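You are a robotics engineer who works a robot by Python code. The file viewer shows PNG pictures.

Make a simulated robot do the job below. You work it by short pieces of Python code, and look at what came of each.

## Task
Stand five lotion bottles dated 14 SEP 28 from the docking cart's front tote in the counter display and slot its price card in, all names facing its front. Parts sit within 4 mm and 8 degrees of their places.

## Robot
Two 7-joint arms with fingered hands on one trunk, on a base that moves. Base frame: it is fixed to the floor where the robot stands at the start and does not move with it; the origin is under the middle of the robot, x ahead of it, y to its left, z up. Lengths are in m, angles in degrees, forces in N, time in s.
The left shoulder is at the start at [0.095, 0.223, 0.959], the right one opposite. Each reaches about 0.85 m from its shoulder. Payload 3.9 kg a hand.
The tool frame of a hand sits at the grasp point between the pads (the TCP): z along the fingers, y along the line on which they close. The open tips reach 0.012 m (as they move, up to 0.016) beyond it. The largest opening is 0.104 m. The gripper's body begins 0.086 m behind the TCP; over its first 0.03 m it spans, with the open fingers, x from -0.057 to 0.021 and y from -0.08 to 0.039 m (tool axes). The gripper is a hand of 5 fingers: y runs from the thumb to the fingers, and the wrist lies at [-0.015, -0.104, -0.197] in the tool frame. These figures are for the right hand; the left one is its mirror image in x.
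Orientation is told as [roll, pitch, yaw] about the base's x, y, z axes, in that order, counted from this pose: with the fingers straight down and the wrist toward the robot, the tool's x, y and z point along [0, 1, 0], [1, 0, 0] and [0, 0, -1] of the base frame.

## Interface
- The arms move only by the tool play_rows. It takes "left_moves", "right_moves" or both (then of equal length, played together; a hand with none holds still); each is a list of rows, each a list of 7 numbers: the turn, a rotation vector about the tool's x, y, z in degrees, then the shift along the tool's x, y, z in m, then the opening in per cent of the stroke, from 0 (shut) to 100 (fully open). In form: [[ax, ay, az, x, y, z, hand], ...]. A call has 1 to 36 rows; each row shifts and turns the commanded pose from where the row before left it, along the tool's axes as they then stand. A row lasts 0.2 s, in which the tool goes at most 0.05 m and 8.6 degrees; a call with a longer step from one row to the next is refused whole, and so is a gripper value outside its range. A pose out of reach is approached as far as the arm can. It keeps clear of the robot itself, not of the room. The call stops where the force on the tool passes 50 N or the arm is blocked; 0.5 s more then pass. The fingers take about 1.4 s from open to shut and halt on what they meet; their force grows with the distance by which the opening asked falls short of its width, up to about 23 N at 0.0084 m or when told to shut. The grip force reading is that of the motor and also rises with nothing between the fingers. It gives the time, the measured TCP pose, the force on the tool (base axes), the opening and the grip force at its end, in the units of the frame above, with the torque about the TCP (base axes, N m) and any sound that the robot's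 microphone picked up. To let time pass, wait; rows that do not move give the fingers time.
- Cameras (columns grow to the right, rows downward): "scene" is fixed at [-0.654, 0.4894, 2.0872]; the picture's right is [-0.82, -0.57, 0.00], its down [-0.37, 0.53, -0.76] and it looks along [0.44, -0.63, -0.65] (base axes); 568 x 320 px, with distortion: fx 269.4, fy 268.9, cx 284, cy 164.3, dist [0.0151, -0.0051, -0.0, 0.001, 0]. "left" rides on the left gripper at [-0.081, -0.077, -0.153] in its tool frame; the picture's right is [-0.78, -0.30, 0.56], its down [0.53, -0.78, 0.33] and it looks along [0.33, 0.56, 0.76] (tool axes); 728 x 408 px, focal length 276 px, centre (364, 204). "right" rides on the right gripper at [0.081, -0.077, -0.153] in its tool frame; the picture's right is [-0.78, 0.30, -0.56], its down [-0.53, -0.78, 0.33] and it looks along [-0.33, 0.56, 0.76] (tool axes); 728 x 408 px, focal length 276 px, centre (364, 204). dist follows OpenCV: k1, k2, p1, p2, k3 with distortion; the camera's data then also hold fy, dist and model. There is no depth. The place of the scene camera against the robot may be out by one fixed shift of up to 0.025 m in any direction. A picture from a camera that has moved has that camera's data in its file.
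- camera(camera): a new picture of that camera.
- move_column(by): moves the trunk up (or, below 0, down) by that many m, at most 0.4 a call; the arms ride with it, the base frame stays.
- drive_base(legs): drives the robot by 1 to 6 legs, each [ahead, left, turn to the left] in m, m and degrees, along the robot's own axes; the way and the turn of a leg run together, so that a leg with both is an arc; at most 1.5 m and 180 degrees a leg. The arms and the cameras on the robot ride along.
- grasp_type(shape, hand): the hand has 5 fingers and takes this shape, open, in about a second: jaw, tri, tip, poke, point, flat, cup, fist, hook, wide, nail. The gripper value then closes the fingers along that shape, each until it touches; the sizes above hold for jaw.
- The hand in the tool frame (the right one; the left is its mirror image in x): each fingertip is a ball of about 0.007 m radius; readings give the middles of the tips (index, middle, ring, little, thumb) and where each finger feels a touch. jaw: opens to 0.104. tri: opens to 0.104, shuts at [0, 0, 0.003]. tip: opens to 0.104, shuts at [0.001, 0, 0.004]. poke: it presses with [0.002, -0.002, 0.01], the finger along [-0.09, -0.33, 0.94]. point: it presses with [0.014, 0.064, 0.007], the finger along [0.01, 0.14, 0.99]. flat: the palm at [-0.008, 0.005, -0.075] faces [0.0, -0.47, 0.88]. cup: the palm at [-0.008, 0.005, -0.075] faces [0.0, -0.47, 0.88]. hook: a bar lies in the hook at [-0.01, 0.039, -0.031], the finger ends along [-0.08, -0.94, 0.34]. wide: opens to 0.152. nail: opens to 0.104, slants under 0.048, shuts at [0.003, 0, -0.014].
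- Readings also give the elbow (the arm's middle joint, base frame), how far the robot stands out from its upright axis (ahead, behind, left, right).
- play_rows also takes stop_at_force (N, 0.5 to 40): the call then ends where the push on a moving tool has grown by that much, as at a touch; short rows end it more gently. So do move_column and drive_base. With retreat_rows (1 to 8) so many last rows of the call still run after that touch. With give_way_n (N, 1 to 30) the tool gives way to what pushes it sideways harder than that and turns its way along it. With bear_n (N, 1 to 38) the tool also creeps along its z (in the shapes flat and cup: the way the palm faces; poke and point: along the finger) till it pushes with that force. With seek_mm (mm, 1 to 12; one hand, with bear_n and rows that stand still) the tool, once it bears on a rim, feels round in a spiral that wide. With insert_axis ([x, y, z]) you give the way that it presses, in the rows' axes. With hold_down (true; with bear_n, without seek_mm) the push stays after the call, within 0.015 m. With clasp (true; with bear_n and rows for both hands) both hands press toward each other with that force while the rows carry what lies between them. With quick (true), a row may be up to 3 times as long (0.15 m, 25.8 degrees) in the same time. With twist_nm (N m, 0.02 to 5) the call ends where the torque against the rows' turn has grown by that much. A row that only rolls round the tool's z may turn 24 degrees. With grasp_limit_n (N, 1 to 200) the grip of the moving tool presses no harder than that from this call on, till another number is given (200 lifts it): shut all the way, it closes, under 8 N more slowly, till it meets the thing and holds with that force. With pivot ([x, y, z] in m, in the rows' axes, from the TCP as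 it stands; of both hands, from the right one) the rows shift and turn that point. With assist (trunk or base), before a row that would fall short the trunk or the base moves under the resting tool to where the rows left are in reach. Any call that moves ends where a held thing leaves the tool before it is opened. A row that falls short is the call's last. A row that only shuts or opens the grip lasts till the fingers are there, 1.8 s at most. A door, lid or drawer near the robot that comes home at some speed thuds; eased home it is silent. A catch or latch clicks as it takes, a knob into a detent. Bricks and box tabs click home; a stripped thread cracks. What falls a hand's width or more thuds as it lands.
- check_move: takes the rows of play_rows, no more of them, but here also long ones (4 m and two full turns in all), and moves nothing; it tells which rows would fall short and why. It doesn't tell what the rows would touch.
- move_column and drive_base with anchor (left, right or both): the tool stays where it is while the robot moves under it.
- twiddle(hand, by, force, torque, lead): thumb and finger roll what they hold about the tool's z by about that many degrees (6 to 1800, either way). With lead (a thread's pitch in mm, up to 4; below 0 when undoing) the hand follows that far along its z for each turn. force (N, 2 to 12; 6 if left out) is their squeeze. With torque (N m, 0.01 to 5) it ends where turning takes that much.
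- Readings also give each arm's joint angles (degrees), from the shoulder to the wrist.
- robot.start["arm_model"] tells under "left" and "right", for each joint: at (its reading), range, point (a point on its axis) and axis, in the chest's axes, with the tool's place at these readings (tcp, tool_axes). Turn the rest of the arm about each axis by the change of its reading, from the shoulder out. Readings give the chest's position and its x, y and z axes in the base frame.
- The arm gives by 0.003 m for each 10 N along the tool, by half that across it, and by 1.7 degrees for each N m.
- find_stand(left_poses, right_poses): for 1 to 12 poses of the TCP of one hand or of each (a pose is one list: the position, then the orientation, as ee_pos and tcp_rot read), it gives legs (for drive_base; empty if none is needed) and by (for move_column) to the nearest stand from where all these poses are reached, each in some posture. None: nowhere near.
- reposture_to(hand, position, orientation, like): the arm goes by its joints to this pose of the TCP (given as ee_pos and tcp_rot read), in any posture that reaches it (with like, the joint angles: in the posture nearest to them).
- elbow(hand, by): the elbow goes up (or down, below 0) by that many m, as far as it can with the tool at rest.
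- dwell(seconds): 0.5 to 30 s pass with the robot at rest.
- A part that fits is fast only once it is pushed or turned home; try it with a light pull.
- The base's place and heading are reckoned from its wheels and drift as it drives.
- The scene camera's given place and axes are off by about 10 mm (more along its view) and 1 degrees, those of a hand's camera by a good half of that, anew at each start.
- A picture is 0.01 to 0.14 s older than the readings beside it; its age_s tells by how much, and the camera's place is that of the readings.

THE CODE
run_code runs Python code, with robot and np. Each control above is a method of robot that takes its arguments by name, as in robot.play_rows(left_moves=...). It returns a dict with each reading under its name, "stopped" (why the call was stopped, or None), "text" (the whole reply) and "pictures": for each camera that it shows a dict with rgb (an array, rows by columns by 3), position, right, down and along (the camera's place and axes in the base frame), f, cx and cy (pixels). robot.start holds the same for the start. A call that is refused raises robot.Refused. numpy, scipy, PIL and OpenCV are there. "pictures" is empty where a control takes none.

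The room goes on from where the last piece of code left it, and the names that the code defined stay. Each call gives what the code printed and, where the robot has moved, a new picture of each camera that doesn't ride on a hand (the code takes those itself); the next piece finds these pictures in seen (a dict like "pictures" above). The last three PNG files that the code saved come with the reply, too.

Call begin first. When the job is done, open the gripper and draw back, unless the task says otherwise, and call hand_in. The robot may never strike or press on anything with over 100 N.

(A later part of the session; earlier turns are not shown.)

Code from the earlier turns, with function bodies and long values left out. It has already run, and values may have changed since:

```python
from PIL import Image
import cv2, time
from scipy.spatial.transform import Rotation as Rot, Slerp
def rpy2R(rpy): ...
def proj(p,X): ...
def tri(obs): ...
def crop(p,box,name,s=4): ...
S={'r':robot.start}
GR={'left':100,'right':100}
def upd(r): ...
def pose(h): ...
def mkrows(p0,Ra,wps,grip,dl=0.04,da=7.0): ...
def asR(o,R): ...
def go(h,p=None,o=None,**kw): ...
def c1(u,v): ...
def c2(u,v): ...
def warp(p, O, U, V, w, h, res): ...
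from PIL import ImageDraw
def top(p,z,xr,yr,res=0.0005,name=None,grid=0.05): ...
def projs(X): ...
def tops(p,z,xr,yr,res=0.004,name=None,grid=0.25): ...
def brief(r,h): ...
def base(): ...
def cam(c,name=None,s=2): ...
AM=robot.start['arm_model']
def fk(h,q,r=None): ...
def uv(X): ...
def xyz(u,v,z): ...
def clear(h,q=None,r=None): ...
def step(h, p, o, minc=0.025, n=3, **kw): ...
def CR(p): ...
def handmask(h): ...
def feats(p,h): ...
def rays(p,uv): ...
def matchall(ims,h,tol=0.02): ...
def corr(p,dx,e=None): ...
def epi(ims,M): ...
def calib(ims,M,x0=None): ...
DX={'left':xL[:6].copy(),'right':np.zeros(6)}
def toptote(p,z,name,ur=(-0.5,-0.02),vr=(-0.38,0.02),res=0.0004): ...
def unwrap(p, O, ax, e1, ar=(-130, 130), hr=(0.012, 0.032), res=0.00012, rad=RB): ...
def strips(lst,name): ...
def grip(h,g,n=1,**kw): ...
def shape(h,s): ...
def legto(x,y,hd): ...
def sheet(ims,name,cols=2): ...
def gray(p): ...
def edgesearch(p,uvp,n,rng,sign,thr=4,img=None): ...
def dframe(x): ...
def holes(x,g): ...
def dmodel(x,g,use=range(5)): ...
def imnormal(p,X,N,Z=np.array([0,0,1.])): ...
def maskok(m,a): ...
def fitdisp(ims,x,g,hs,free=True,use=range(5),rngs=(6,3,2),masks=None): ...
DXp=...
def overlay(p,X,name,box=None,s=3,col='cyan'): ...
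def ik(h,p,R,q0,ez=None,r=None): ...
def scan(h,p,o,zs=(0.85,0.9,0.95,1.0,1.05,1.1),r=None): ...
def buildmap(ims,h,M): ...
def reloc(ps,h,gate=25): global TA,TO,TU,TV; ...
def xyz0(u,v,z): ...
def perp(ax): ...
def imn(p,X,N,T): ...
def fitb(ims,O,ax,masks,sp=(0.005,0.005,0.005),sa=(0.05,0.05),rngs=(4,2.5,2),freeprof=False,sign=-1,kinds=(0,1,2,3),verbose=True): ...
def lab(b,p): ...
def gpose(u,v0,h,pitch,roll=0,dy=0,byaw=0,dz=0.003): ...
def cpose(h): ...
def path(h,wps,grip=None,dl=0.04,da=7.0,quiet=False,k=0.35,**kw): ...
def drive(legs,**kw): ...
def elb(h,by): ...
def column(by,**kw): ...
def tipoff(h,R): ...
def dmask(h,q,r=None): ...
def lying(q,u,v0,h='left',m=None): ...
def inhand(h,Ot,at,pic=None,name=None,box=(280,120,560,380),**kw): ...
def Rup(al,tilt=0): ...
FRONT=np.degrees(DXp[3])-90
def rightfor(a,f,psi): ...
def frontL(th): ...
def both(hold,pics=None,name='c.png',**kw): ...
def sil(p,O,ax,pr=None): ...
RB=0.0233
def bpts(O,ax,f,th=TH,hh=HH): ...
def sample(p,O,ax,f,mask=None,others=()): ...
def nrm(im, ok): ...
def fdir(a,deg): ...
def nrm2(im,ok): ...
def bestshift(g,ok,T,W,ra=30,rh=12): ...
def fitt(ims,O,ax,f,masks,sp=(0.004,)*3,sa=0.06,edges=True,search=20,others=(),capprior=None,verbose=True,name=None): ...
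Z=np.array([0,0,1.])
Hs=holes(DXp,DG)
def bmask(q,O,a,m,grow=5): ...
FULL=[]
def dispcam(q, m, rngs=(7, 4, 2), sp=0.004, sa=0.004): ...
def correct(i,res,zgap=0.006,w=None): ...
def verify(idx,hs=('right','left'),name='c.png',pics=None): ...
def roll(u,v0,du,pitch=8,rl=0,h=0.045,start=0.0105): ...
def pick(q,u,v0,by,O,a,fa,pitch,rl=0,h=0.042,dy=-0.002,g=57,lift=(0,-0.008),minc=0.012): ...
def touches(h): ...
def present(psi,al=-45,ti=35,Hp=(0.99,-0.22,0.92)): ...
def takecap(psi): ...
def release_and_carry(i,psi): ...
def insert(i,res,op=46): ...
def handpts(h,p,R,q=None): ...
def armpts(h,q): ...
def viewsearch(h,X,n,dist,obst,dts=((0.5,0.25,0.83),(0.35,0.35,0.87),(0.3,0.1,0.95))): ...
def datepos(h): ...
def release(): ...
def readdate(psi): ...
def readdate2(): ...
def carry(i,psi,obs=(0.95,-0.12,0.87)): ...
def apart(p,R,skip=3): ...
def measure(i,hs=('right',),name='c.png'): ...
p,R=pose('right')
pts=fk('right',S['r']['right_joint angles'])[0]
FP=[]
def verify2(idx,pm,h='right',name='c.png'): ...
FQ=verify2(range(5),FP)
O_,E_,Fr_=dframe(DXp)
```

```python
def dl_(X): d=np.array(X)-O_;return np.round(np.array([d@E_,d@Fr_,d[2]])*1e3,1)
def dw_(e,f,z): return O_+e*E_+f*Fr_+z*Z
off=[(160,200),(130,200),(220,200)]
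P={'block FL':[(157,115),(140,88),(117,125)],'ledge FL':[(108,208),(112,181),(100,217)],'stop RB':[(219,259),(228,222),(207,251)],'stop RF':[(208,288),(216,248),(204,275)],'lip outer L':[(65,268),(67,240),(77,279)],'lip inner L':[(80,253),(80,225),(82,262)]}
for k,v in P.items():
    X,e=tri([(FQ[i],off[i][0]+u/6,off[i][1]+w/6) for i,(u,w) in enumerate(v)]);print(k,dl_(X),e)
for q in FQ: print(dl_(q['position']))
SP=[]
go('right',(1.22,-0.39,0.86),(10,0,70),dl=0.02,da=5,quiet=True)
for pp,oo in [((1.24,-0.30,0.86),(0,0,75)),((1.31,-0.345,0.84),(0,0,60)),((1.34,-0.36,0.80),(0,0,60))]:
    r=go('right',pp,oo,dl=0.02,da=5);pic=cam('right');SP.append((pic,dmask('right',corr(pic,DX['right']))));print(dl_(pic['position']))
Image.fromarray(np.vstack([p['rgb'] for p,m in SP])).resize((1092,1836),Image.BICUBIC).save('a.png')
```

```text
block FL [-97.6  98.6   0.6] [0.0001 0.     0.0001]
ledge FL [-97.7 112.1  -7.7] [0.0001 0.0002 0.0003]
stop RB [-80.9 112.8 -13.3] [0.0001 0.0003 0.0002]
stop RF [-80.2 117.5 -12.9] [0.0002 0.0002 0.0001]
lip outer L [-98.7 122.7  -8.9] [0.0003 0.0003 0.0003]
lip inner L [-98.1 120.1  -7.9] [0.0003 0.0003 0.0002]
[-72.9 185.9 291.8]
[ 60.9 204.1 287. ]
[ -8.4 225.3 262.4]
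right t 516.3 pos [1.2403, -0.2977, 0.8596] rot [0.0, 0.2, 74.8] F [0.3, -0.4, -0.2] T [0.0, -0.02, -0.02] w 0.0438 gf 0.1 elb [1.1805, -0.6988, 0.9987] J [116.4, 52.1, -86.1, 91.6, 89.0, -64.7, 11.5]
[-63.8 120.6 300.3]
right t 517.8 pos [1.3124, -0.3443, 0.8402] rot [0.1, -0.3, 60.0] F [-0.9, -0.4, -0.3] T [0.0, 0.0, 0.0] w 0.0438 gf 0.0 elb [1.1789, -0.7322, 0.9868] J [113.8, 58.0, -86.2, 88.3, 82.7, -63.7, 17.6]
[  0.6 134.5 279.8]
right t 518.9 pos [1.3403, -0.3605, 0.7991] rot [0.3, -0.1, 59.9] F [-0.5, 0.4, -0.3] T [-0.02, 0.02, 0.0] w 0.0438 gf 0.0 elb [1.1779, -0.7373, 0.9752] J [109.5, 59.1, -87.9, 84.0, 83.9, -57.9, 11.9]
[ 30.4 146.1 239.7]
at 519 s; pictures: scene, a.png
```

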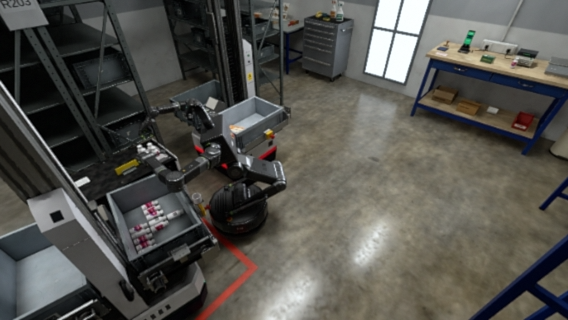

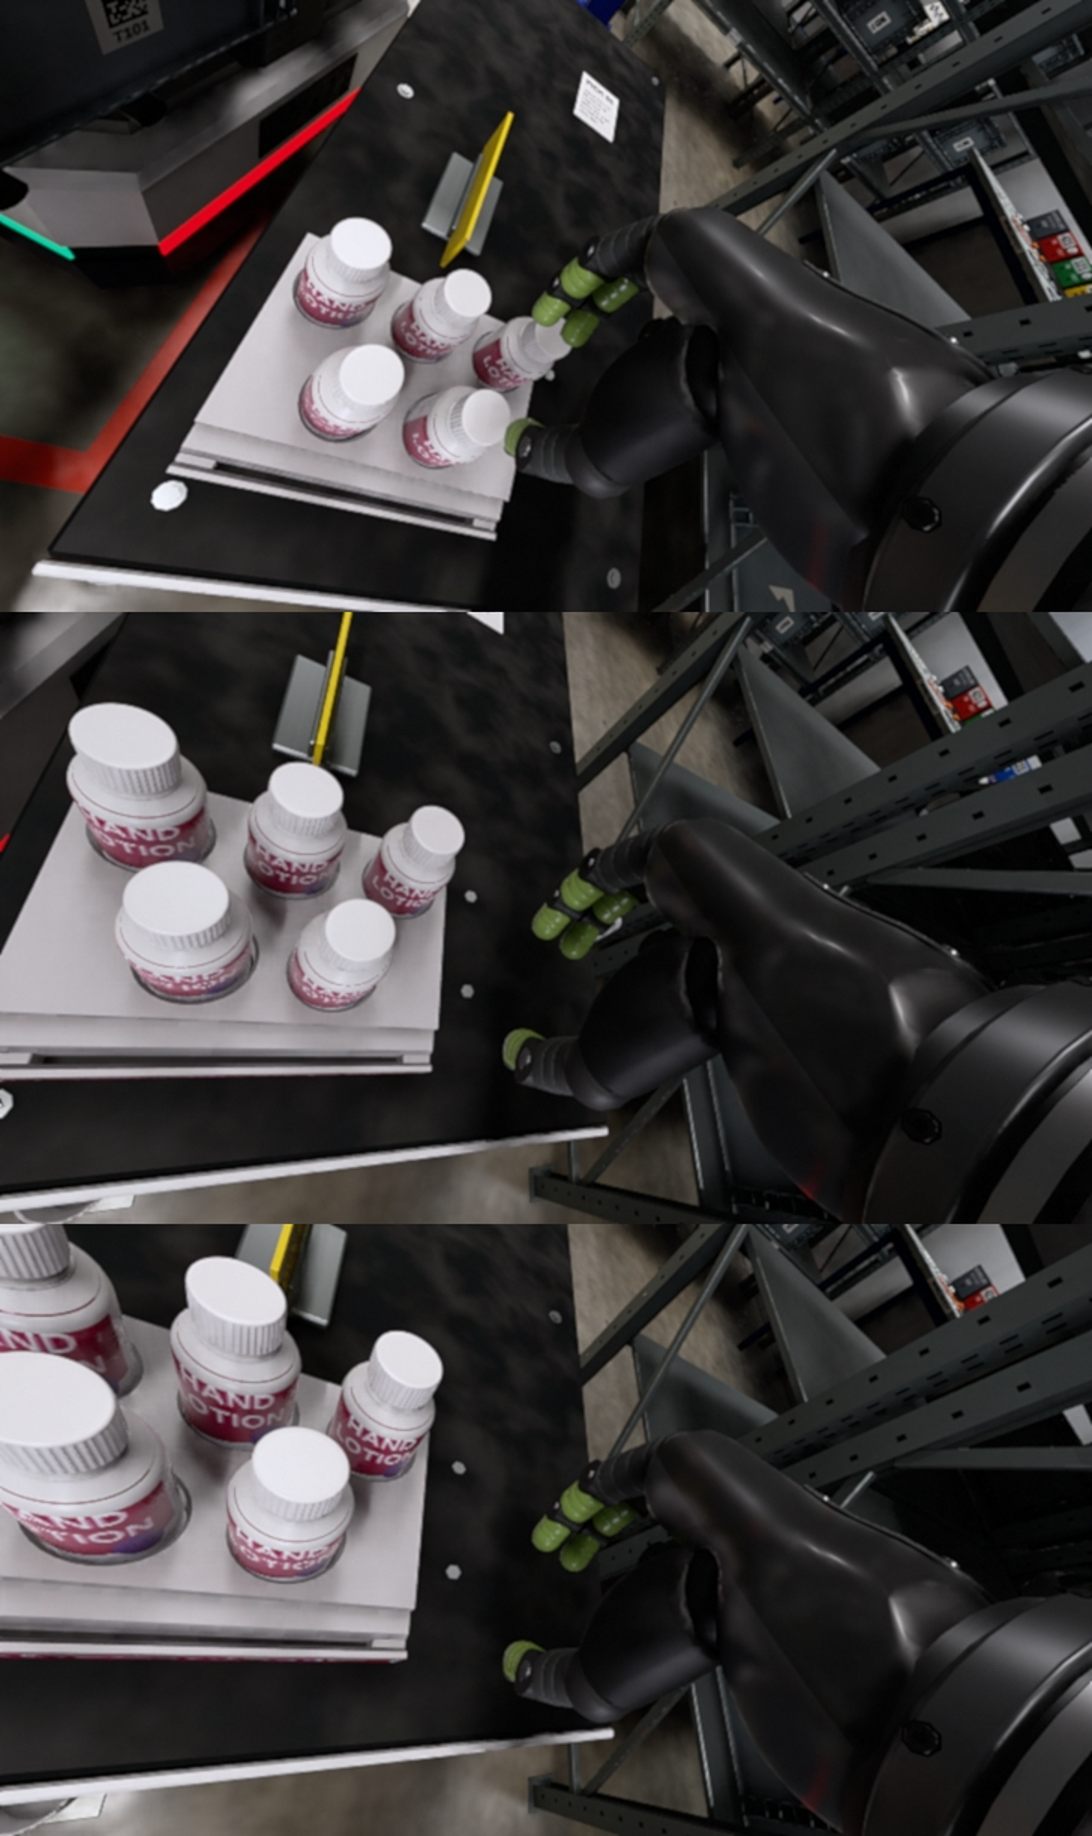

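```python
def dq(pic,m0,h='right'):
    q=corr(pic,DX[h]);m=m0
    for j in FULL: m=bmask(q,Hs[j]-[0,0,0.03],Z,m)
    return dispcam(q,m)
SQ=[dq(*a) for a in SP]
def slotview(q,z,res=0.00015,er=(-0.105,0.105),fr=(0.095,0.13),ticks=True):
    w=int((er[1]-er[0])/res);h=int((fr[1]-fr[0])/res)
    im=Image.fromarray(warp(q,dw_(er[0],fr[0],z),E_,Fr_,w,h,res));d=ImageDraw.Draw(im)
    for f in np.arange(np.ceil(fr[0]*200)/200,fr[1],0.005):
        i=(f-fr[0])/res
        for x0 in (0,w//2,w-20): d.line([(x0,i),(x0+20,i)],fill=(0,255,255));d.text((x0+22 if x0<w-30 else x0-22,i-5),'%d'%round(f*1e3),fill=(0,160,0))
    for e in np.arange(np.ceil(er[0]*100)/100,er[1],0.01):
        j=(e-er[0])/res;d.line([(j,0),(j,25)],fill=(0,255,255));d.text((j+2,0),'%d'%round(e*1e3),fill=(0,0,255))
    return np.array(im)
Image.fromarray(np.vstack([slotview(q,-0.008) for q in SQ+FQ[:2]])).save('a.png')
prof=[]
for q in SQ+FQ:
    im=warp(q,dw_(-0.02,0.095,-0.008),E_,Fr_,160,140,0.00025).mean((1,2));prof.append(im)
for k in range(0,140,2): print('%.1f'%(95+k*0.25),[int(p[k]) for p in prof])
```

```text
dispcam mm [ 0.3  0.  -5. ] deg [-0.    0.04  0.05] n 67 rms 0.28
  dispcam mm [-0.6 -0.4 -4.2] deg [ 0.05 -0.01  0.13] n 66 rms 0.31
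  dispcam mm [-2.1  0.5 -1.7] deg [-0.02  0.02  0.13] n 47 rms 0.17
95.0 [174, 168, 177, 173, 167, 141]
95.5 [175, 169, 176, 163, 153, 133]
96.0 [175, 168, 167, 153, 143, 130]
96.5 [173, 161, 150, 144, 138, 131]
97.0 [167, 148, 136, 140, 139, 135]
97.5 [158, 138, 134, 142, 145, 141]
98.0 [151, 138, 140, 147, 153, 149]
98.5 [149, 144, 147, 153, 160, 156]
99.0 [151, 148, 151, 157, 166, 161]
99.5 [154, 151, 153, 160, 169, 165]
100.0 [156, 152, 155, 162, 172, 168]
100.5 [158, 154, 158, 163, 173, 171]
101.0 [160, 155, 161, 165, 175, 173]
101.5 [162, 157, 164, 167, 178, 175]
102.0 [165, 159, 168, 169, 180, 177]
102.5 [168, 162, 170, 171, 182, 180]
103.0 [171, 165, 173, 174, 185, 182]
103.5 [173, 167, 175, 177, 187, 185]
104.0 [175, 169, 177, 179, 190, 188]
104.5 [176, 170, 179, 181, 192, 191]
105.0 [178, 171, 181, 182, 194, 193]
105.5 [179, 172, 182, 184, 196, 195]
106.0 [180, 173, 183, 185, 197, 197]
106.5 [180, 173, 184, 186, 199, 198]
107.0 [181, 174, 185, 187, 199, 199]
107.5 [182, 174, 186, 188, 200, 200]
108.0 [182, 175, 187, 189, 202, 202]
108.5 [183, 176, 188, 190, 203, 204]
109.0 [185, 177, 188, 192, 204, 205]
109.5 [186, 178, 189, 191, 202, 204]
110.0 [184, 176, 190, 187, 197, 199]
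110.5 [175, 168, 185, 176, 185, 188]
111.0 [159, 150, 168, 161, 169, 173]
111.5 [145, 131, 147, 144, 153, 156]
112.0 [139, 122, 134, 131, 140, 143]
112.5 [138, 115, 127, 122, 132, 133]
113.0 [136, 112, 121, 116, 126, 126]
113.5 [122, 112, 114, 110, 121, 121]
114.0 [93, 110, 108, 104, 114, 116]
114.5 [60, 99, 102, 100, 107, 111]
115.0 [33, 75, 99, 97, 101, 106]
115.5 [23, 47, 93, 97, 97, 102]
116.0 [23, 32, 74, 98, 95, 99]
116.5 [24, 31, 52, 97, 94, 97]
117.0 [25, 32, 39, 91, 94, 95]
117.5 [34, 33, 38, 79, 91, 93]
118.0 [49, 42, 40, 67, 87, 90]
118.5 [66, 57, 50, 63, 84, 89]
119.0 [76, 70, 66, 75, 90, 96]
119.5 [85, 74, 76, 100, 111, 113]
120.0 [109, 96, 86, 132, 142, 141]
120.5 [145, 132, 122, 163, 176, 173]
121.0 [178, 168, 171, 188, 202, 201]
121.5 [196, 188, 198, 203, 217, 219]
122.0 [201, 190, 201, 207, 220, 226]
122.5 [201, 190, 200, 205, 216, 225]
123.0 [195, 186, 200, 195, 204, 215]
123.5 [172, 171, 193, 176, 183, 197]
124.0 [129, 139, 161, 152, 159, 174]
124.5 [77, 97, 118, 127, 136, 153]
125.0 [34, 58, 86, 103, 114, 137]
125.5 [15, 30, 72, 88, 96, 121]
126.0 [14, 18, 57, 83, 85, 106]
126.5 [17, 17, 37, 84, 86, 91]
127.0 [18, 18, 23, 85, 93, 80]
127.5 [18, 19, 20, 79, 100, 79]
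128.0 [18, 19, 20, 67, 98, 88]
128.5 [18, 19, 20, 51, 89, 98]
129.0 [19, 19, 20, 35, 76, 102]
129.5 [19, 20, 21, 23, 66, 103]
at 519 s; pictures: a.png
```

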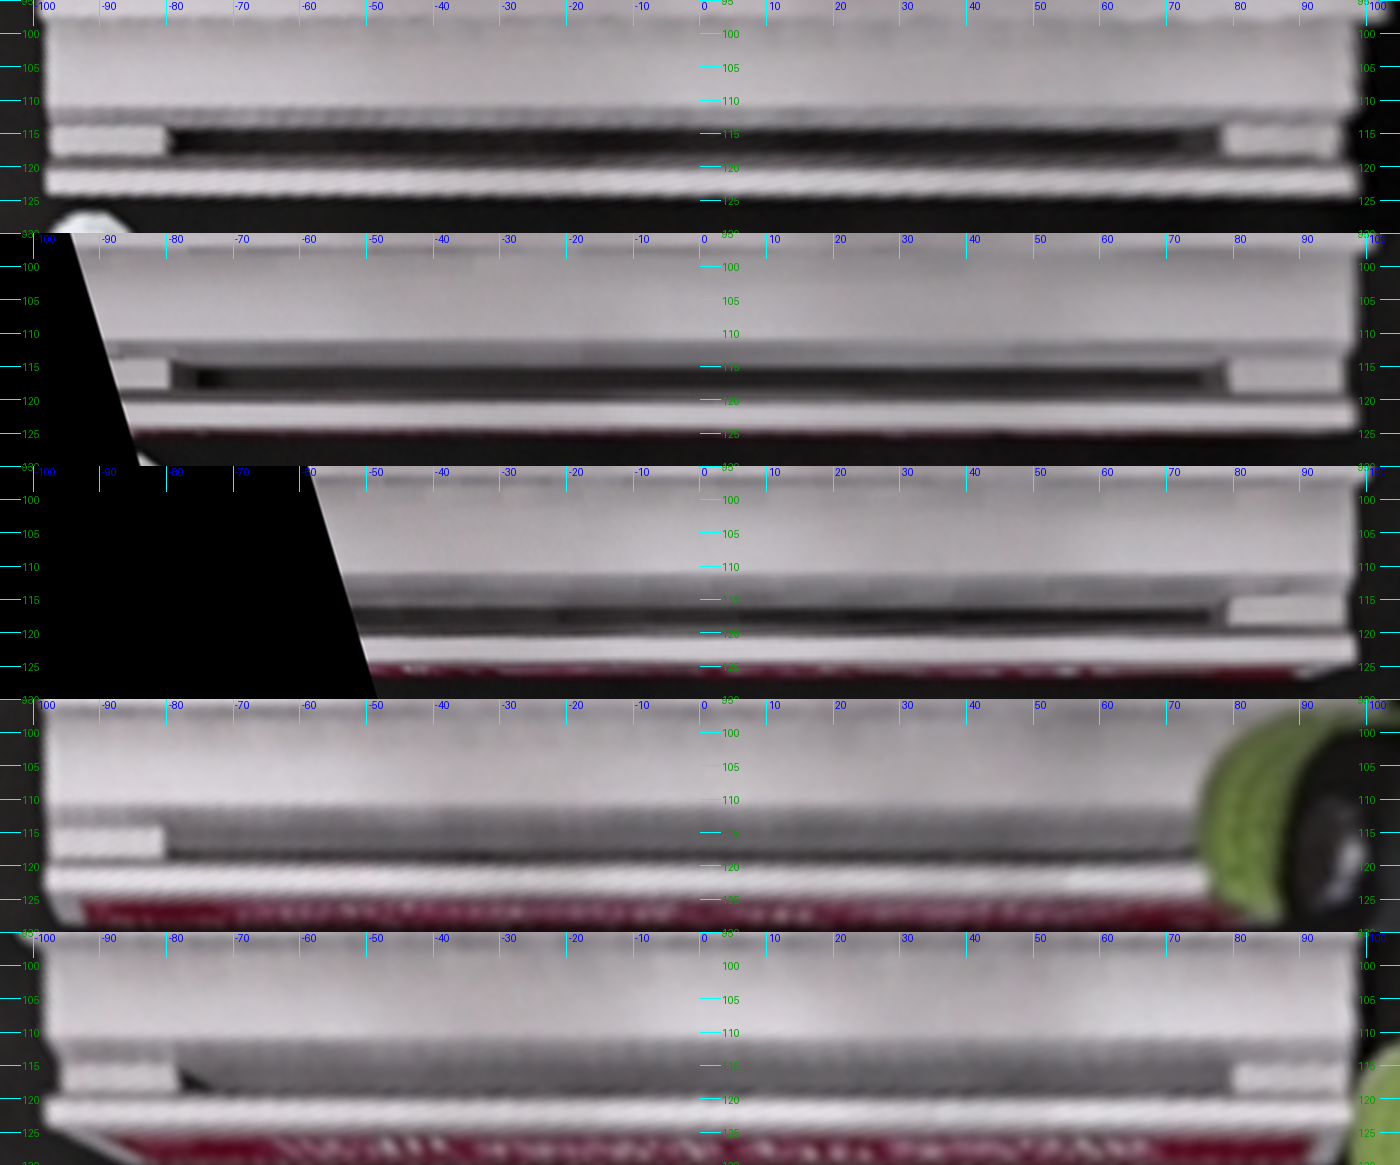

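```python
KP=[]
go('right',(1.33,-0.35,0.87),(0,0,60),dl=0.02,quiet=True)
for pp,oo in [((1.35,-0.25,0.87),(15,0,70)),((1.28,-0.17,0.86),(15,0,60)),((1.20,-0.14,0.85),(25,0,50))]:
    c=robot.check_move(right_moves=mkrows(*pose('right'),[(np.array(pp),asR(oo,None))],GR['right'],4,179))
    if 'every row' not in c['text']: print(c['text'][:300]);continue
    r=go('right',pp,oo,dl=0.02,da=5);pic=cam('right');KP.append((pic,dmask('right',corr(pic,DX['right']))));print(pic['position'])
Image.fromarray(np.vstack([p['rgb'] for p,m in KP])).resize((1092,612*len(KP)),Image.BICUBIC).save('a.png')
crop(FP[1][0],(270,30,370,150),'b.png',8)
```

```text
right t 522.9 pos [1.3479, -0.25, 0.8698] rot [14.7, 0.0, 70.1] F [0.6, -0.3, 0.1] T [-0.02, 0.0, -0.02] w 0.0438 gf 0.0 elb [1.171, -0.588, 0.9932] J [112.3, 33.4, -77.3, 40.5, 104.6, -71.5, -14.6]
[ 1.285  -0.3057  1.0388]
right t 525.1 pos [1.2811, -0.1699, 0.8613] rot [15.0, -0.2, 60.2] F [-0.2, -0.7, 0.0] T [-0.05, -0.01, -0.01] w 0.0438 gf 0.1 elb [1.1652, -0.5705, 0.9987] J [112.9, 29.8, -83.7, 55.2, 95.0, -61.2, 14.5]
[ 1.2093 -0.2173  1.0292]
right t 526.6 pos [1.1989, -0.1396, 0.8496] rot [25.2, 0.2, 49.8] F [0.0, 0.1, 0.1] T [-0.01, 0.02, 0.02] w 0.0438 gf 0.1 elb [1.1683, -0.5834, 0.9914] J [113.0, 32.3, -88.4, 74.1, 86.6, -52.7, 47.9]
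[ 1.1436 -0.1919  1.0226]
at 527 s; pictures: scene, a.png, b.png
```

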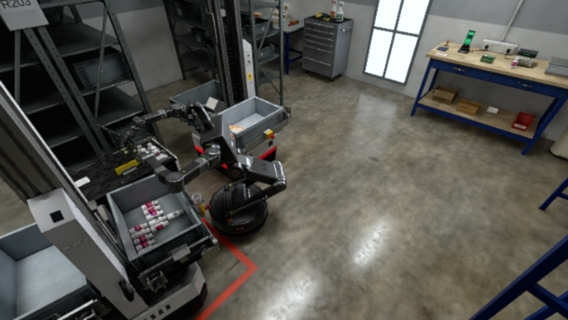

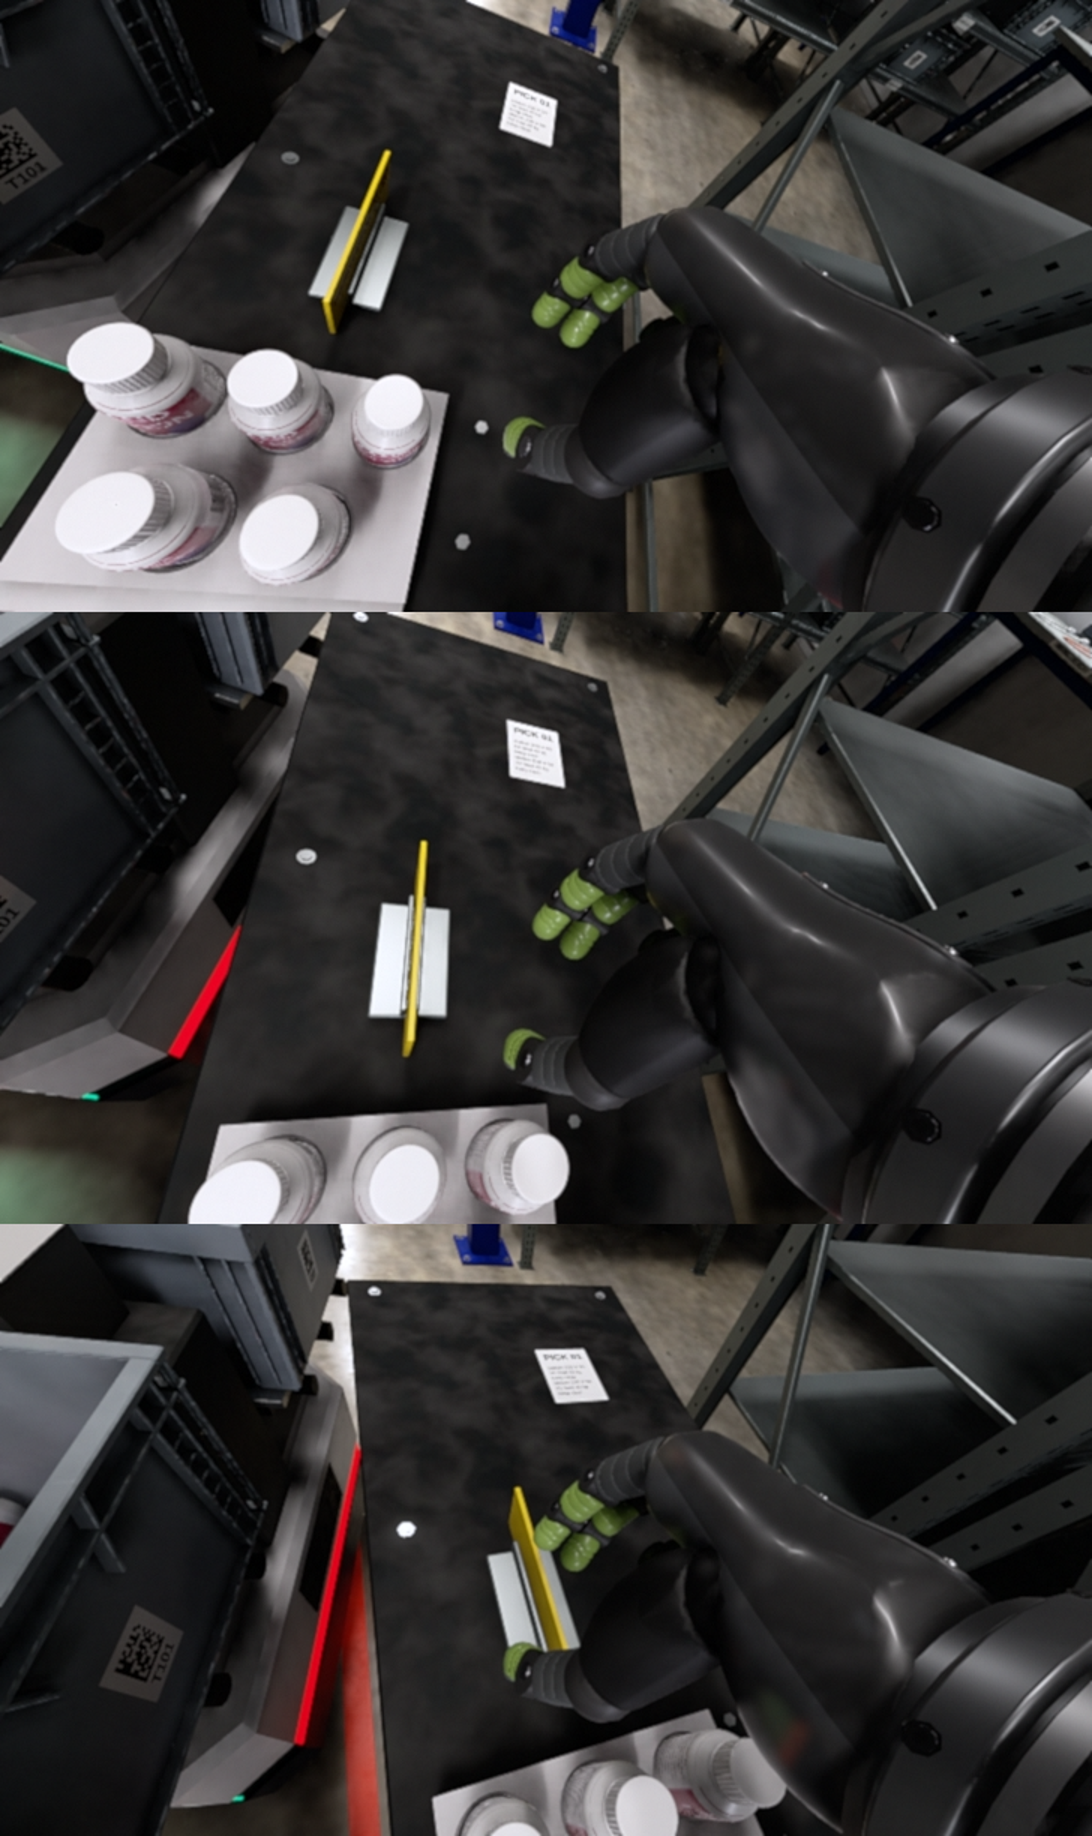

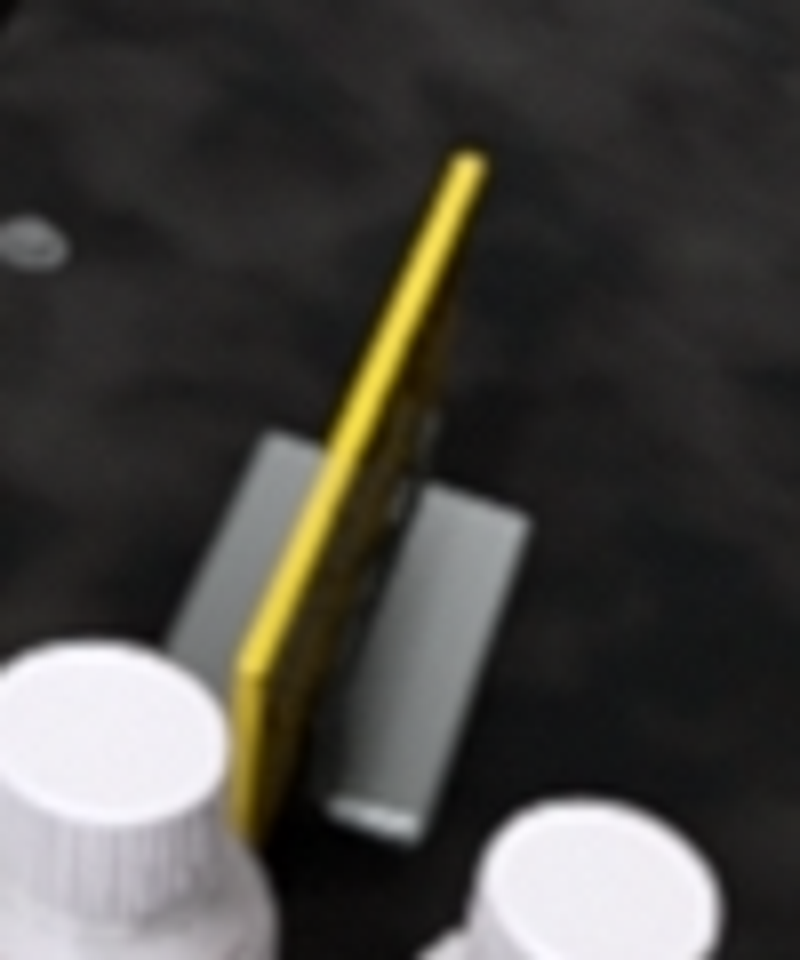

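```python
KQ=[corr(p,DX['right']) for p,m in KP]
LP=cam('left');LQ=corr(LP,DX['left']);Lm=dmask('left',LQ)
def yel(q):
    a=q['rgb'].astype(float);return np.clip((a[...,0]+a[...,1])/2-a[...,2],0,255)
def cardpose(v):
    # v: x,y,z of top-edge centre, yaw of the printed face's normal, tilt about length, tilt about normal
    R=Rot.from_euler('z',v[3]).as_matrix()@Rot.from_rotvec([v[5],v[4],0]).as_matrix();return np.array(v[:3]),R   # columns: normal, length, up
def cardedges(C,R,dim,campos,n=(24,8)):
    L,H,T=dim;c=np.array([T/2,L/2,H/2]);M=C-R[:,2]*H/2;cl=R.T@(campos-M);X=[];N=[]
    for ax in (1,2):
        o=[i for i in range(3) if i!=ax]
        for s0 in (-1,1):
            for s1 in (-1,1):
                v0=s0*cl[o[0]]>c[o[0]];v1=s1*cl[o[1]]>c[o[1]]
                if v0!=v1:
                    for t in np.linspace(-0.92,0.92,n[ax-1]):
                        x=np.zeros(3);x[ax]=t*c[ax];x[o[0]]=s0*c[o[0]];x[o[1]]=s1*c[o[1]];X.append(x);N.append((ax,s0,s1))
    return np.array(X)/c,N
def cardcorners(C,R,dim):
    L,H,T=dim;return np.array([C+R@np.array([a*T/2,b*L/2,-c*H]) for a in (-1,1) for b in (-1,1) for c in (0,1)])
v=np.array([1.236,-0.0855,0.7435,np.radians(-6.5),0,0]);dim=(0.158,0.056,0.004)
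ims=[]
for q in KQ+[FQ[1],SQ[0],LQ]:
    C,R=cardpose(v);K=cardcorners(C,R,dim);u=proj(q,K);c=u.mean(0).astype(int)
    overlay(q,K,'t.png',(c[0]-60,c[1]-80,c[0]+60,c[1]+80),4);ims.append(np.array(Image.open('t.png')));print(c)
Image.fromarray(np.vstack([np.hstack(ims[:3]),np.hstack(ims[3:])])).save('a.png')
```

```text
[235 164]
[273 230]
[359 249]
[312  94]
[317 126]
[372 202]
at 527 s; pictures: t.png, a.png
```

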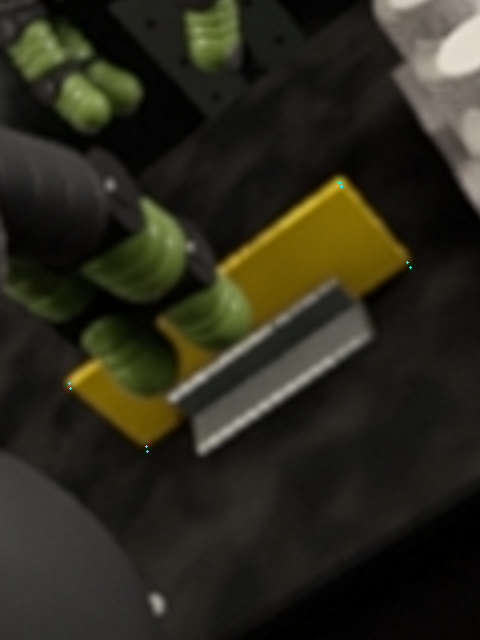

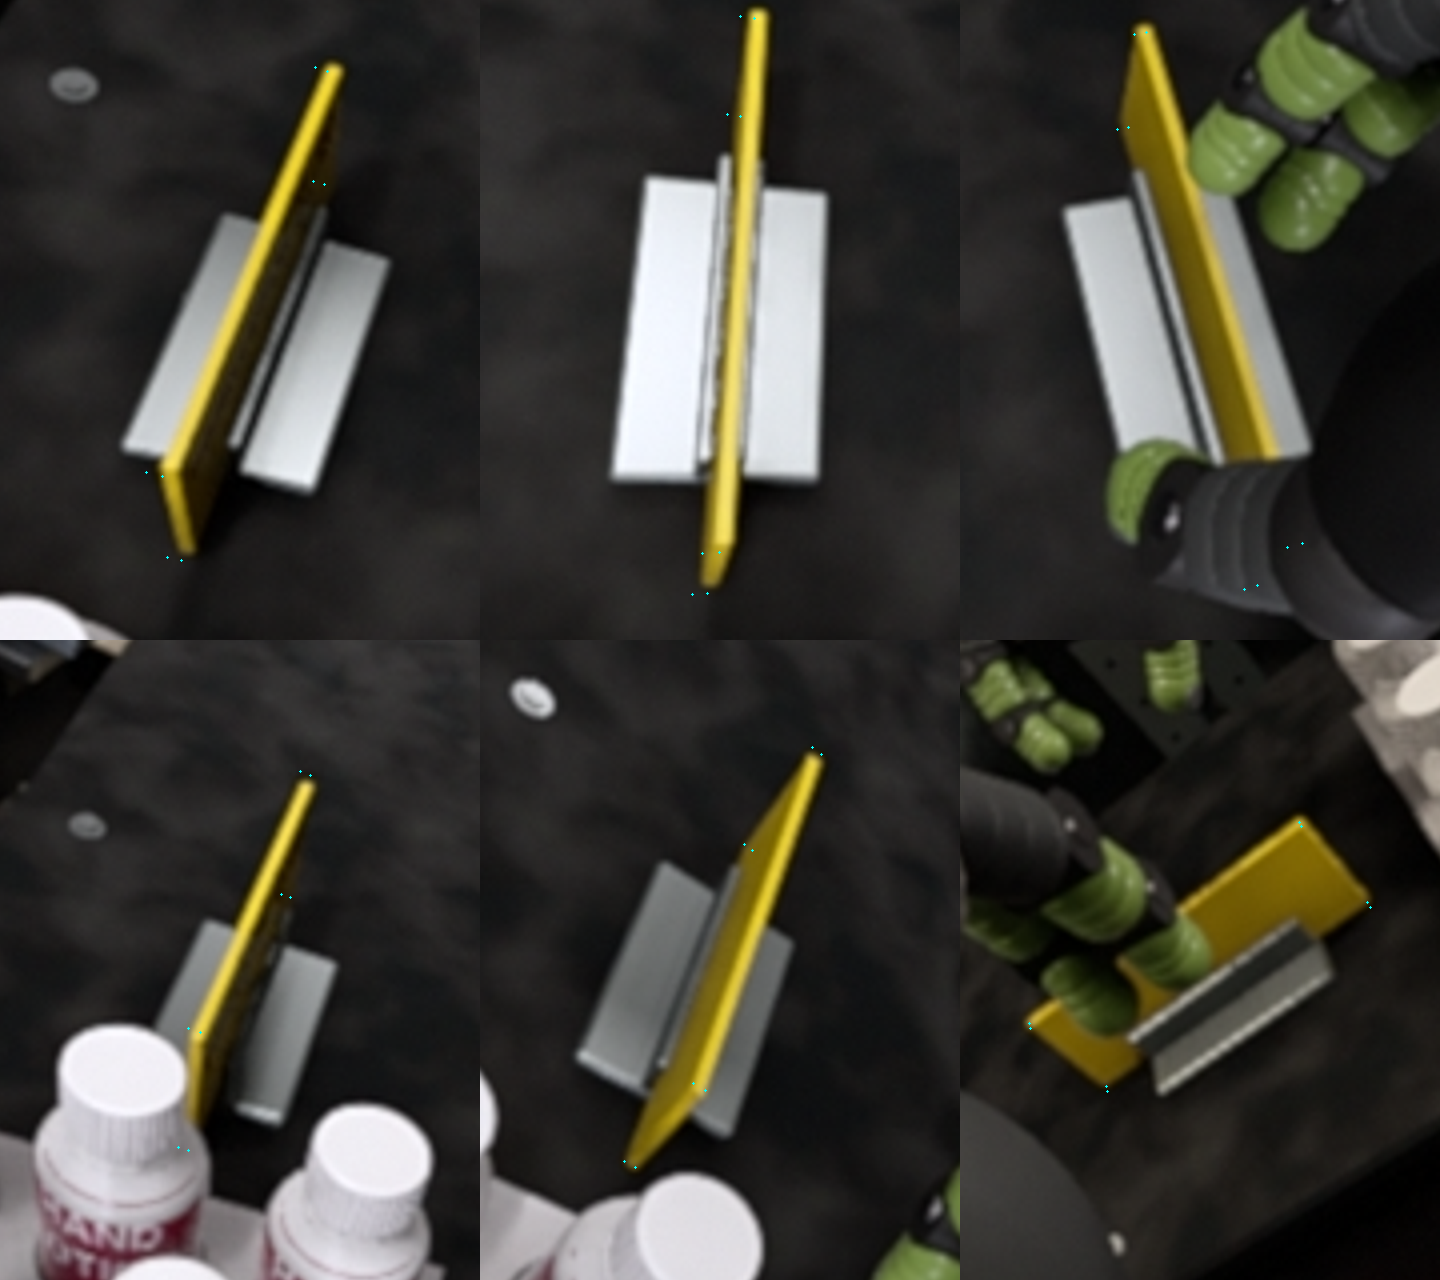

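```python
def cc(c,u,w): return c[0]-60+u/4,c[1]-80+w/4
S0=corr(SP[0][0],DX['right']);F1=corr(FP[1][0],DX['right'])
cs=[(235,164),(273,230),(359,249),(317,126),(312,94)];qq=KQ+[S0,F1]
obs={'far top':{0:(336,64),1:(278,10),2:(183,25),3:(336,116),4:(308,142)},'near top':{0:(171,469),1:(245,543),3:(217,449),4:(198,398)},'near bot':{0:(186,552),1:(231,587),3:(153,528)}}
KC={}
for k,o in obs.items():
    X,e=tri([(qq[i],*cc(cs[i],*uvv)) for i,uvv in o.items()]);KC[k]=X;print(k,X.round(4),e)
d=KC['far top']-KC['near top'];print(np.linalg.norm(d),np.degrees(np.arctan2(d[1],d[0]))-90,KC['near top']-KC['near bot'])
# plain-face view of the printed side, rectified
C0=(KC['far top']+KC['near top'])/2;U=d/np.linalg.norm(d);Nn=np.cross(U,Z)
im=warp(KQ[0],KC['near top']+0.002*Nn-0.005*U+0.005*Z,U,-Z,850,350,0.0002).astype(float)
Image.fromarray(np.clip(im*3,0,255).astype(np.uint8)).save('a.png')
```

```text
far top [ 1.2476 -0.0027  0.7424] [0.0014 0.0008 0.0006 0.0006 0.0012]
near top [ 1.2294 -0.1611  0.7419] [0.0008 0.0012 0.001  0.0011]
near bot [ 1.2298 -0.1623  0.6885] [0.0006 0.0004 0.0004]
0.15945232960783978 -6.585229804678676 [-0.0004  0.0012  0.0534]
at 527 s; pictures: a.png
```

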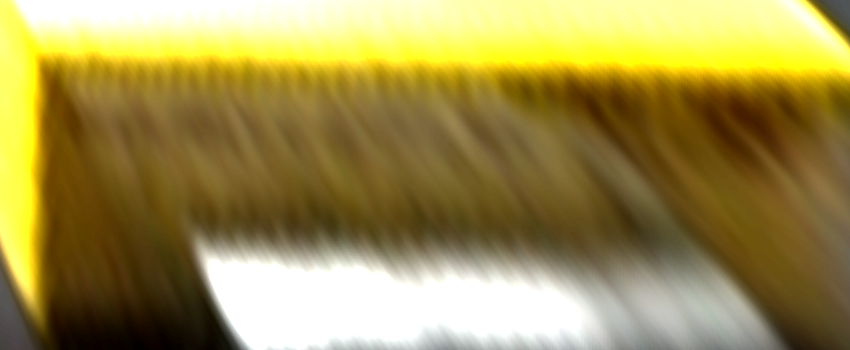

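```python
CK=C0.copy();CK[2]=0.742
def Rgr(psi,roll):
    # tool y horizontal at yaw psi; tool z leaning about y by roll (positive: hand comes from the -x tool side... sign printed below)
    R=rpy2R((0,0,psi));return Rot.from_rotvec(R[:,1]*np.radians(roll)).as_matrix()@R
rng=np.random.default_rng(0)
def iks(h,p,R,r=None,n=10):
    rg=np.array(AM[h]['range']);out=[]
    seeds=[np.array(S['r'][h+'_joint angles'])]+[rng.uniform(rg[:,0]*0.8,rg[:,1]*0.8) for _ in range(n)]
    for s in seeds:
        q,e=ik(h,p,R,s,None,r)
        if e<0.5:
            m=np.minimum(q-rg[:,0],rg[:,1]-q).min();out.append((m,q,fk(h,q,r)[0][3]))
    return out
SL=dw_(0,0.1158,0.7345-0.7136)
print(SL)
for h in ('right','left'):
  for psi0 in (-6.6,173.4):
    for lean in (0,20,35,50):
        roll=lean if psi0<0 else -lean
        R1=Rgr(psi0,roll);R2=Rgr(psi0-90,roll)
        if lean and R1[1,2]<0: R1=Rgr(psi0,-roll);R2=Rgr(psi0-90,-roll)
        a=iks(h,CK-[0,0,0.012],R1,n=5);b=iks(h,SL-[0,0,0.012],R2,n=5)
        print(h,psi0,lean,'z1',R1[:,2].round(2),'pick',len(a),'insert',len(b))
        for nm,s in (('  p',a),('  i',b)):
            for m,q,el in sorted(s,key=lambda t:-t[0])[:2]: print(nm,'m%.0f'%m,np.round(q),el.round(2))
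```

```text
[ 1.2061 -0.3509  0.7345]
right -6.6 0 z1 [ 0.  0. -1.] pick 0 insert 2
  i m0 [ 111.   24. -107.   65.  -79.  115.    1.] [ 1.16 -0.54  0.98]
  i m0 [ 128.   12. -145.   65.  130.  -96.  172.] [ 1.12 -0.5   1.06]
right -6.6 20 z1 [ 0.04  0.34 -0.94] pick 5 insert 1
  p m28 [ 107.    5. -103.   49.   57.  -70.  113.] [ 1.1  -0.45  0.96]
  p m27 [ 93.   4. -69.  49.  27. -80. 101.] [ 1.09 -0.45  0.89]
  i m0 [ 112.   22. -109.   76.   91. -115. -160.] [ 1.15 -0.53  0.98]
right -6.6 35 z1 [ 0.07  0.57 -0.82] pick 5 insert 1
  p m38 [100.  15. -92.  65.  37. -67. 128.] [ 1.13 -0.5   0.92]
  p m32 [ 80.   9. -55.  65.  11. -75. 107.] [ 1.09 -0.49  0.83]
  i m0 [ 113.   18. -116.   80.  -94.  115.   32.] [ 1.14 -0.51  0.99]
right -6.6 50 z1 [ 0.09  0.76 -0.64] pick 5 insert 4
  p m40 [ 83.  19. -72.  74.  12. -63. 132.] [ 1.13 -0.53  0.84]
  p m39 [ 75.  16. -57.  74.   5. -65. 122.] [ 1.1  -0.53  0.8 ]
  i m0 [  50.  -22.   -4.   81.  -84. -115.  136.] [ 0.9  -0.46  0.72]
  i m0 [  50.  -22.   -4.   81.  -84. -115.  136.] [ 0.9  -0.46  0.72]
right 173.4 0 z1 [ 0.  0. -1.] pick 0 insert 3
  i m39 [106.  63. -96. 105.  84. -46.   6.] [ 1.18 -0.76  0.96]
  i m7 [-31. 140.  19. 105. -46.  11. 161.] [ 1.15 -0.68  1.12]
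right 173.4 20 z1 [ 0.04  0.34 -0.94] pick 0 insert 4
  i m27 [ 109.   61. -102.  117.   52.  -52.   25.] [ 1.18 -0.74  0.97]
  i m27 [ 51.  40. -25. 117.  40. -85.  -7.] [ 1.11 -0.71  0.76]
right 173.4 35 z1 [ 0.07  0.57 -0.82] pick 0 insert 5
  i m21 [ 108.   57. -106.  123.   32.  -63.   34.] [ 1.18 -0.72  0.96]
  i m21 [ 107.   58. -104.  123.   32.  -64.   33.] [ 1.18 -0.73  0.96]
right 173.4 50 z1 [ 0.09  0.76 -0.64] pick 0 insert 6
  i m18 [ 40.  32. -30. 126.   0. -84. -17.] [ 1.06 -0.7   0.71]
  i m18 [ 107.   52. -112.  126.   15.  -76.   39.] [ 1.19 -0.69  0.96]
left -6.6 0 z1 [ 0.  0. -1.] pick 0 insert 0
left -6.6 20 z1 [ 0.04  0.34 -0.94] pick 0 insert 0
left -6.6 35 z1 [ 0.07  0.57 -0.82] pick 2 insert 2
  p m11 [ 107.  -12. -111.   33.   72.  -39.    0.] [ 0.83 -0.2   0.95]
  p m10 [ 93. -13. -65.  33.  32. -51. -13.] [ 0.82 -0.2   0.89]
  i m13 [  96.  -10.  -82.   47.  116.  -59. -109.] [ 0.82 -0.19  0.9 ]
  i m11 [  89.  -12.  -68.   47.   99.  -66. -107.] [ 0.82 -0.21  0.87]
left -6.6 50 z1 [ 0.09  0.76 -0.64] pick 5 insert 4
  p m11 [ 105.  -12. -113.   41.   44.  -44.   17.] [ 0.83 -0.2   0.95]
  p m10 [ 86. -13. -61.  41.   6. -53.  -8.] [ 0.82 -0.21  0.86]
  i m21 [  90.   -2.  -82.   62.  114.  -44. -116.] [ 0.78 -0.16  0.87]
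  i m21 [ 88.  -2. -77.  62. -72.  47.  65.] [ 0.78 -0.16  0.86]
left 173.4 0 z1 [ 0.  0. -1.] pick 0 insert 0
left 173.4 20 z1 [ 0.04  0.34 -0.94] pick 0 insert 0
left 173.4 35 z1 [ 0.07  0.57 -0.82] pick 0 insert 4
  i m3 [100. -20. -99.  69.  37. -86. 147.] [ 0.84 -0.24  0.92]
  i m0 [  85.  -20.  -83.   69. -164.   92.  -47.] [ 0.83 -0.25  0.85]
left 173.4 50 z1 [ 0.09  0.76 -0.64] pick 0 insert 6
  i m7 [ 72. -16. -78.  78.  -6. -87. 137.] [ 0.8  -0.25  0.79]
  i m6 [ 66. -17. -71.  78. -13. -85. 130.] [ 0.79 -0.27  0.76]
at 527 s; pictures: none, as the robot has not moved
```

```python
r0=S['r'];print({k:r0[k] for k in r0 if any(s in k for s in ('chest','base','out','stand','trunk','column'))})
print(r0['text'])
B0=np.array([0.631,-0.583,0.])
def hyp(dth,dx=0,dy=0,dz=0):
    Rz=Rot.from_euler('z',dth,degrees=True).as_matrix();r=dict(r0)
    r['chest position']=B0+Rz@(np.array(r0['chest position'])-B0)+[dx,dy,dz];r['chest axes']=(Rz@np.array(r0['chest axes']).T).T;return r
WP=[(CK+[0,0,0.10],-6.6),(CK-[0,0,0.008],-6.6),(CK+[0,0,0.13],-6.6),((CK+SL)/2+[0,0,0.135],-50),(SL+[0,0,0.14],-96.7),(SL-[0,0,0.006],-96.7)]
for dth,dx,dz in [(-20,0,0),(-30,0,0),(-40,0,0),(-45,0,0),(-30,0.04,0),(-40,0.04,0),(-40,0.04,0.05),(-45,0.06,0.05)]:
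    r=hyp(dth,dx,0,dz);q=np.array(r0['left_joint angles']);print(dth,dx,dz)
    for p,ps in WP:
        q,e=ik('left',p,rpy2R((0,0,ps)),q,0.98+dz,r);print('   e%.1f'%e,np.round(q),fk('left',q,r)[0][3].round(2))
```

```text
{"right joints allow a turn about the tool's z of": [80.0, -70.0], 'trunk travel left (down, up)': [-0.101, 0.29], 'stands out': [0.782, 0.445, 0.558, 0.449], 'chest position': [0.6744, -0.5426, 0.9735], 'chest axes': [[0.6729, 0.6771, -0.298], [-0.7094, 0.7048, -0.0005], [0.2097, 0.2118, 0.9546]]}
t: 526.6
left_ee_pos: [0.9479, -0.1201, 0.87]
left_tcp_rot: [0.0, -20.3, -9.8]
left_contact_force: [0.0, 0.3, -0.4]
left_ft_torque: [0.04, 0.0, 0.0]
left_grip_width: 0.0757
left_gripper_force: 0.0
left_shape: tri
left_fingertips: [[-0.0078, 0.0441, 0.0041], [0.0088, 0.0426, 0.0042], [0.0253, -0.0068, -0.056], [0.0355, -0.0091, -0.0624], [-0.0005, -0.0459, 0.0028]]
left_joint angles: [123.5, 57.2, -98.9, 113.7, 98.5, -33.6, 1.5]
left_elbow: [0.4825, -0.0397, 1.0131]
right_ee_pos: [1.1989, -0.1396, 0.8496]
right_tcp_rot: [25.2, 0.2, 49.8]
right_contact_force: [0.0, 0.1, 0.1]
right_ft_torque: [-0.01, 0.02, 0.02]
right_grip_width: 0.0438
right_gripper_force: 0.1
right_shape: tri
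right_fingertips: [[0.0081, 0.0293, 0.0042], [-0.0088, 0.0295, 0.0047], [-0.0254, -0.0067, -0.0554], [-0.0368, -0.0079, -0.0623], [-0.0008, -0.0292, 0.0022]]
right_joint angles: [113.0, 32.3, -88.4, 74.1, 86.6, -52.7, 47.9]
right_elbow: [1.1683, -0.5834, 0.9914]
right joints allow a turn about the tool's z of: [80.0, -70.0]
trunk travel left (down, up): [-0.101, 0.29]
robot x, y, heading: [0.6314, -0.583, 45.3]
stands out: [0.782, 0.445, 0.558, 0.449]
chest position: [0.6744, -0.5426, 0.9735]
chest axes: [[0.6729, 0.6771, -0.298], [-0.7094, 0.7048, -0.0005], [0.2097, 0.2118, 0.9546]]
stops so far: 1
-20 0 0
   e0.0 [110.  26. -77.  47.  89. -66. -12.] [ 0.84 -0.1   0.98]
   e0.0 [ 112.   27. -109.   49.  114.  -44.  -16.] [ 0.84 -0.1   0.98]
   e0.0 [109.  24. -66.  45.  81. -72. -13.] [ 0.85 -0.11  0.98]
   e0.0 [109.  17. -66.  46. 101. -83. -45.] [ 0.88 -0.14  0.98]
   e0.1 [ 107.  -15.   -6.   21.   47. -115.  -88.] [ 0.95 -0.29  0.98]
   e0.0 [ 112.   -4. -125.   31.  161.  -81.  -99.] [ 0.94 -0.24  0.98]
-30 0 0
   e0.0 [111.  46. -81.  63.  90. -65.  -6.] [ 0.84 -0.07  0.98]
   e0.0 [ 113.   46. -107.   64.  104.  -43.   -7.] [ 0.84 -0.07  0.98]
   e0.0 [110.  44. -73.  61.  86. -71.  -6.] [ 0.85 -0.07  0.98]
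   e0.0 [110.  37. -72.  63. 106. -79. -39.] [ 0.88 -0.1   0.98]
   e0.0 [109.  17. -68.  51. 113. -99. -71.] [ 0.95 -0.19  0.98]
   e0.0 [ 112.   20. -108.   55.  141.  -74.  -88.] [ 0.94 -0.17  0.98]
-40 0 0
   e0.0 [113.  64. -84.  73.  91. -64.  -3.] [ 0.84 -0.06  0.98]
   e0.0 [ 116.   64. -109.   75.   99.  -43.   -4.] [ 0.84 -0.05  0.98]
   e0.0 [112.  63. -76.  71.  88. -70.  -3.] [ 0.85 -0.06  0.98]
   e0.0 [111.  56. -75.  75. 109. -77. -35.] [ 0.88 -0.08  0.98]
   e0.0 [110.  37. -73.  67. 119. -94. -66.] [ 0.96 -0.15  0.98]
   e0.0 [ 112.   39. -106.   70.  136.  -70.  -82.] [ 0.95 -0.14  0.98]
-45 0 0
   e0.0 [116.  73. -87.  77.  92. -64.  -3.] [ 0.84 -0.05  0.98]
   e0.0 [ 120.   73. -113.   78.   98.  -43.   -4.] [ 0.84 -0.05  0.98]
   e0.0 [114.  71. -79.  75.  89. -70.  -3.] [ 0.85 -0.06  0.98]
   e0.0 [112.  64. -77.  79. 110. -77. -35.] [ 0.88 -0.07  0.98]
   e0.0 [110.  46. -74.  73. 121. -93. -64.] [ 0.97 -0.14  0.98]
   e0.0 [ 113.   48. -106.   76.  134.  -69.  -80.] [ 0.96 -0.13  0.98]
-30 0.04 0
   e0.0 [111.  54. -82.  75.  90. -64.  -1.] [ 0.84 -0.05  0.98]
   e0.0 [ 114.   54. -106.   76.   97.  -43.   -1.] [ 0.84 -0.05  0.98]
   e0.0 [111.  52. -75.  73.  88. -70.  -2.] [ 0.85 -0.05  0.98]
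   e0.0 [110.  45. -74.  76. 108. -77. -34.] [ 0.88 -0.07  0.98]
   e0.0 [109.  26. -72.  67. 119. -94. -65.] [ 0.96 -0.14  0.98]
   e0.0 [ 112.   28. -105.   70.  135.  -70.  -81.] [ 0.96 -0.14  0.98]
-40 0.04 0
   e0.0 [115.  71. -86.  83.  91. -64.   0.] [ 0.84 -0.04  0.98]
   e0.0 [ 119.   72. -111.   85.   95.  -43.    0.] [ 0.84 -0.04  0.98]
   e0.0 [113.  70. -79.  81.  90. -70.  -0.] [ 0.85 -0.04  0.98]
   e0.0 [112.  63. -77.  85. 110. -76. -32.] [ 0.89 -0.06  0.98]
   e0.0 [110.  44. -74.  79. 122. -91. -61.] [ 0.97 -0.12  0.98]
   e0.0 [ 113.   46. -105.   83.  132.  -67.  -77.] [ 0.97 -0.11  0.98]
-40 0.04 0.05
   e0.0 [117.  72. -98.  85.  93. -55.   0.] [ 0.83 -0.04  1.03]
   e0.0 [ 119.   69. -122.   83.   98.  -33.   -1.] [ 0.85 -0.04  1.03]
   e0.0 [116.  72. -91.  84.  92. -60.   0.] [ 0.84 -0.04  1.03]
   e0.0 [114.  65. -88.  88. 113. -66. -35.] [ 0.88 -0.05  1.03]
   e0.0 [111.  46. -85.  82. 125. -82. -66.] [ 0.97 -0.11  1.03]
   e0.0 [ 113.   43. -116.   81.  138.  -60.  -84.] [ 0.98 -0.12  1.03]
-45 0.06 0.05
   e0.0 [ 137.   84. -118.   92.   93.  -55.    1.] [ 0.83 -0.04  1.03]
   e0.0 [ 135.   81. -137.   90.   94.  -34.    0.] [ 0.85 -0.04  1.03]
   e0.0 [ 133.   84. -108.   91.   93.  -60.    0.] [ 0.84 -0.04  1.03]
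   e0.0 [119.  77. -94.  96. 113. -66. -34.] [ 0.88 -0.05  1.03]
   e0.0 [112.  58. -86.  92. 126. -80. -63.] [ 0.98 -0.1   1.03]
   e0.0 [ 115.   55. -117.   91.  133.  -57.  -80.] [ 0.99 -0.1   1.03]
at 527 s; pictures: none, as the robot has not moved
```

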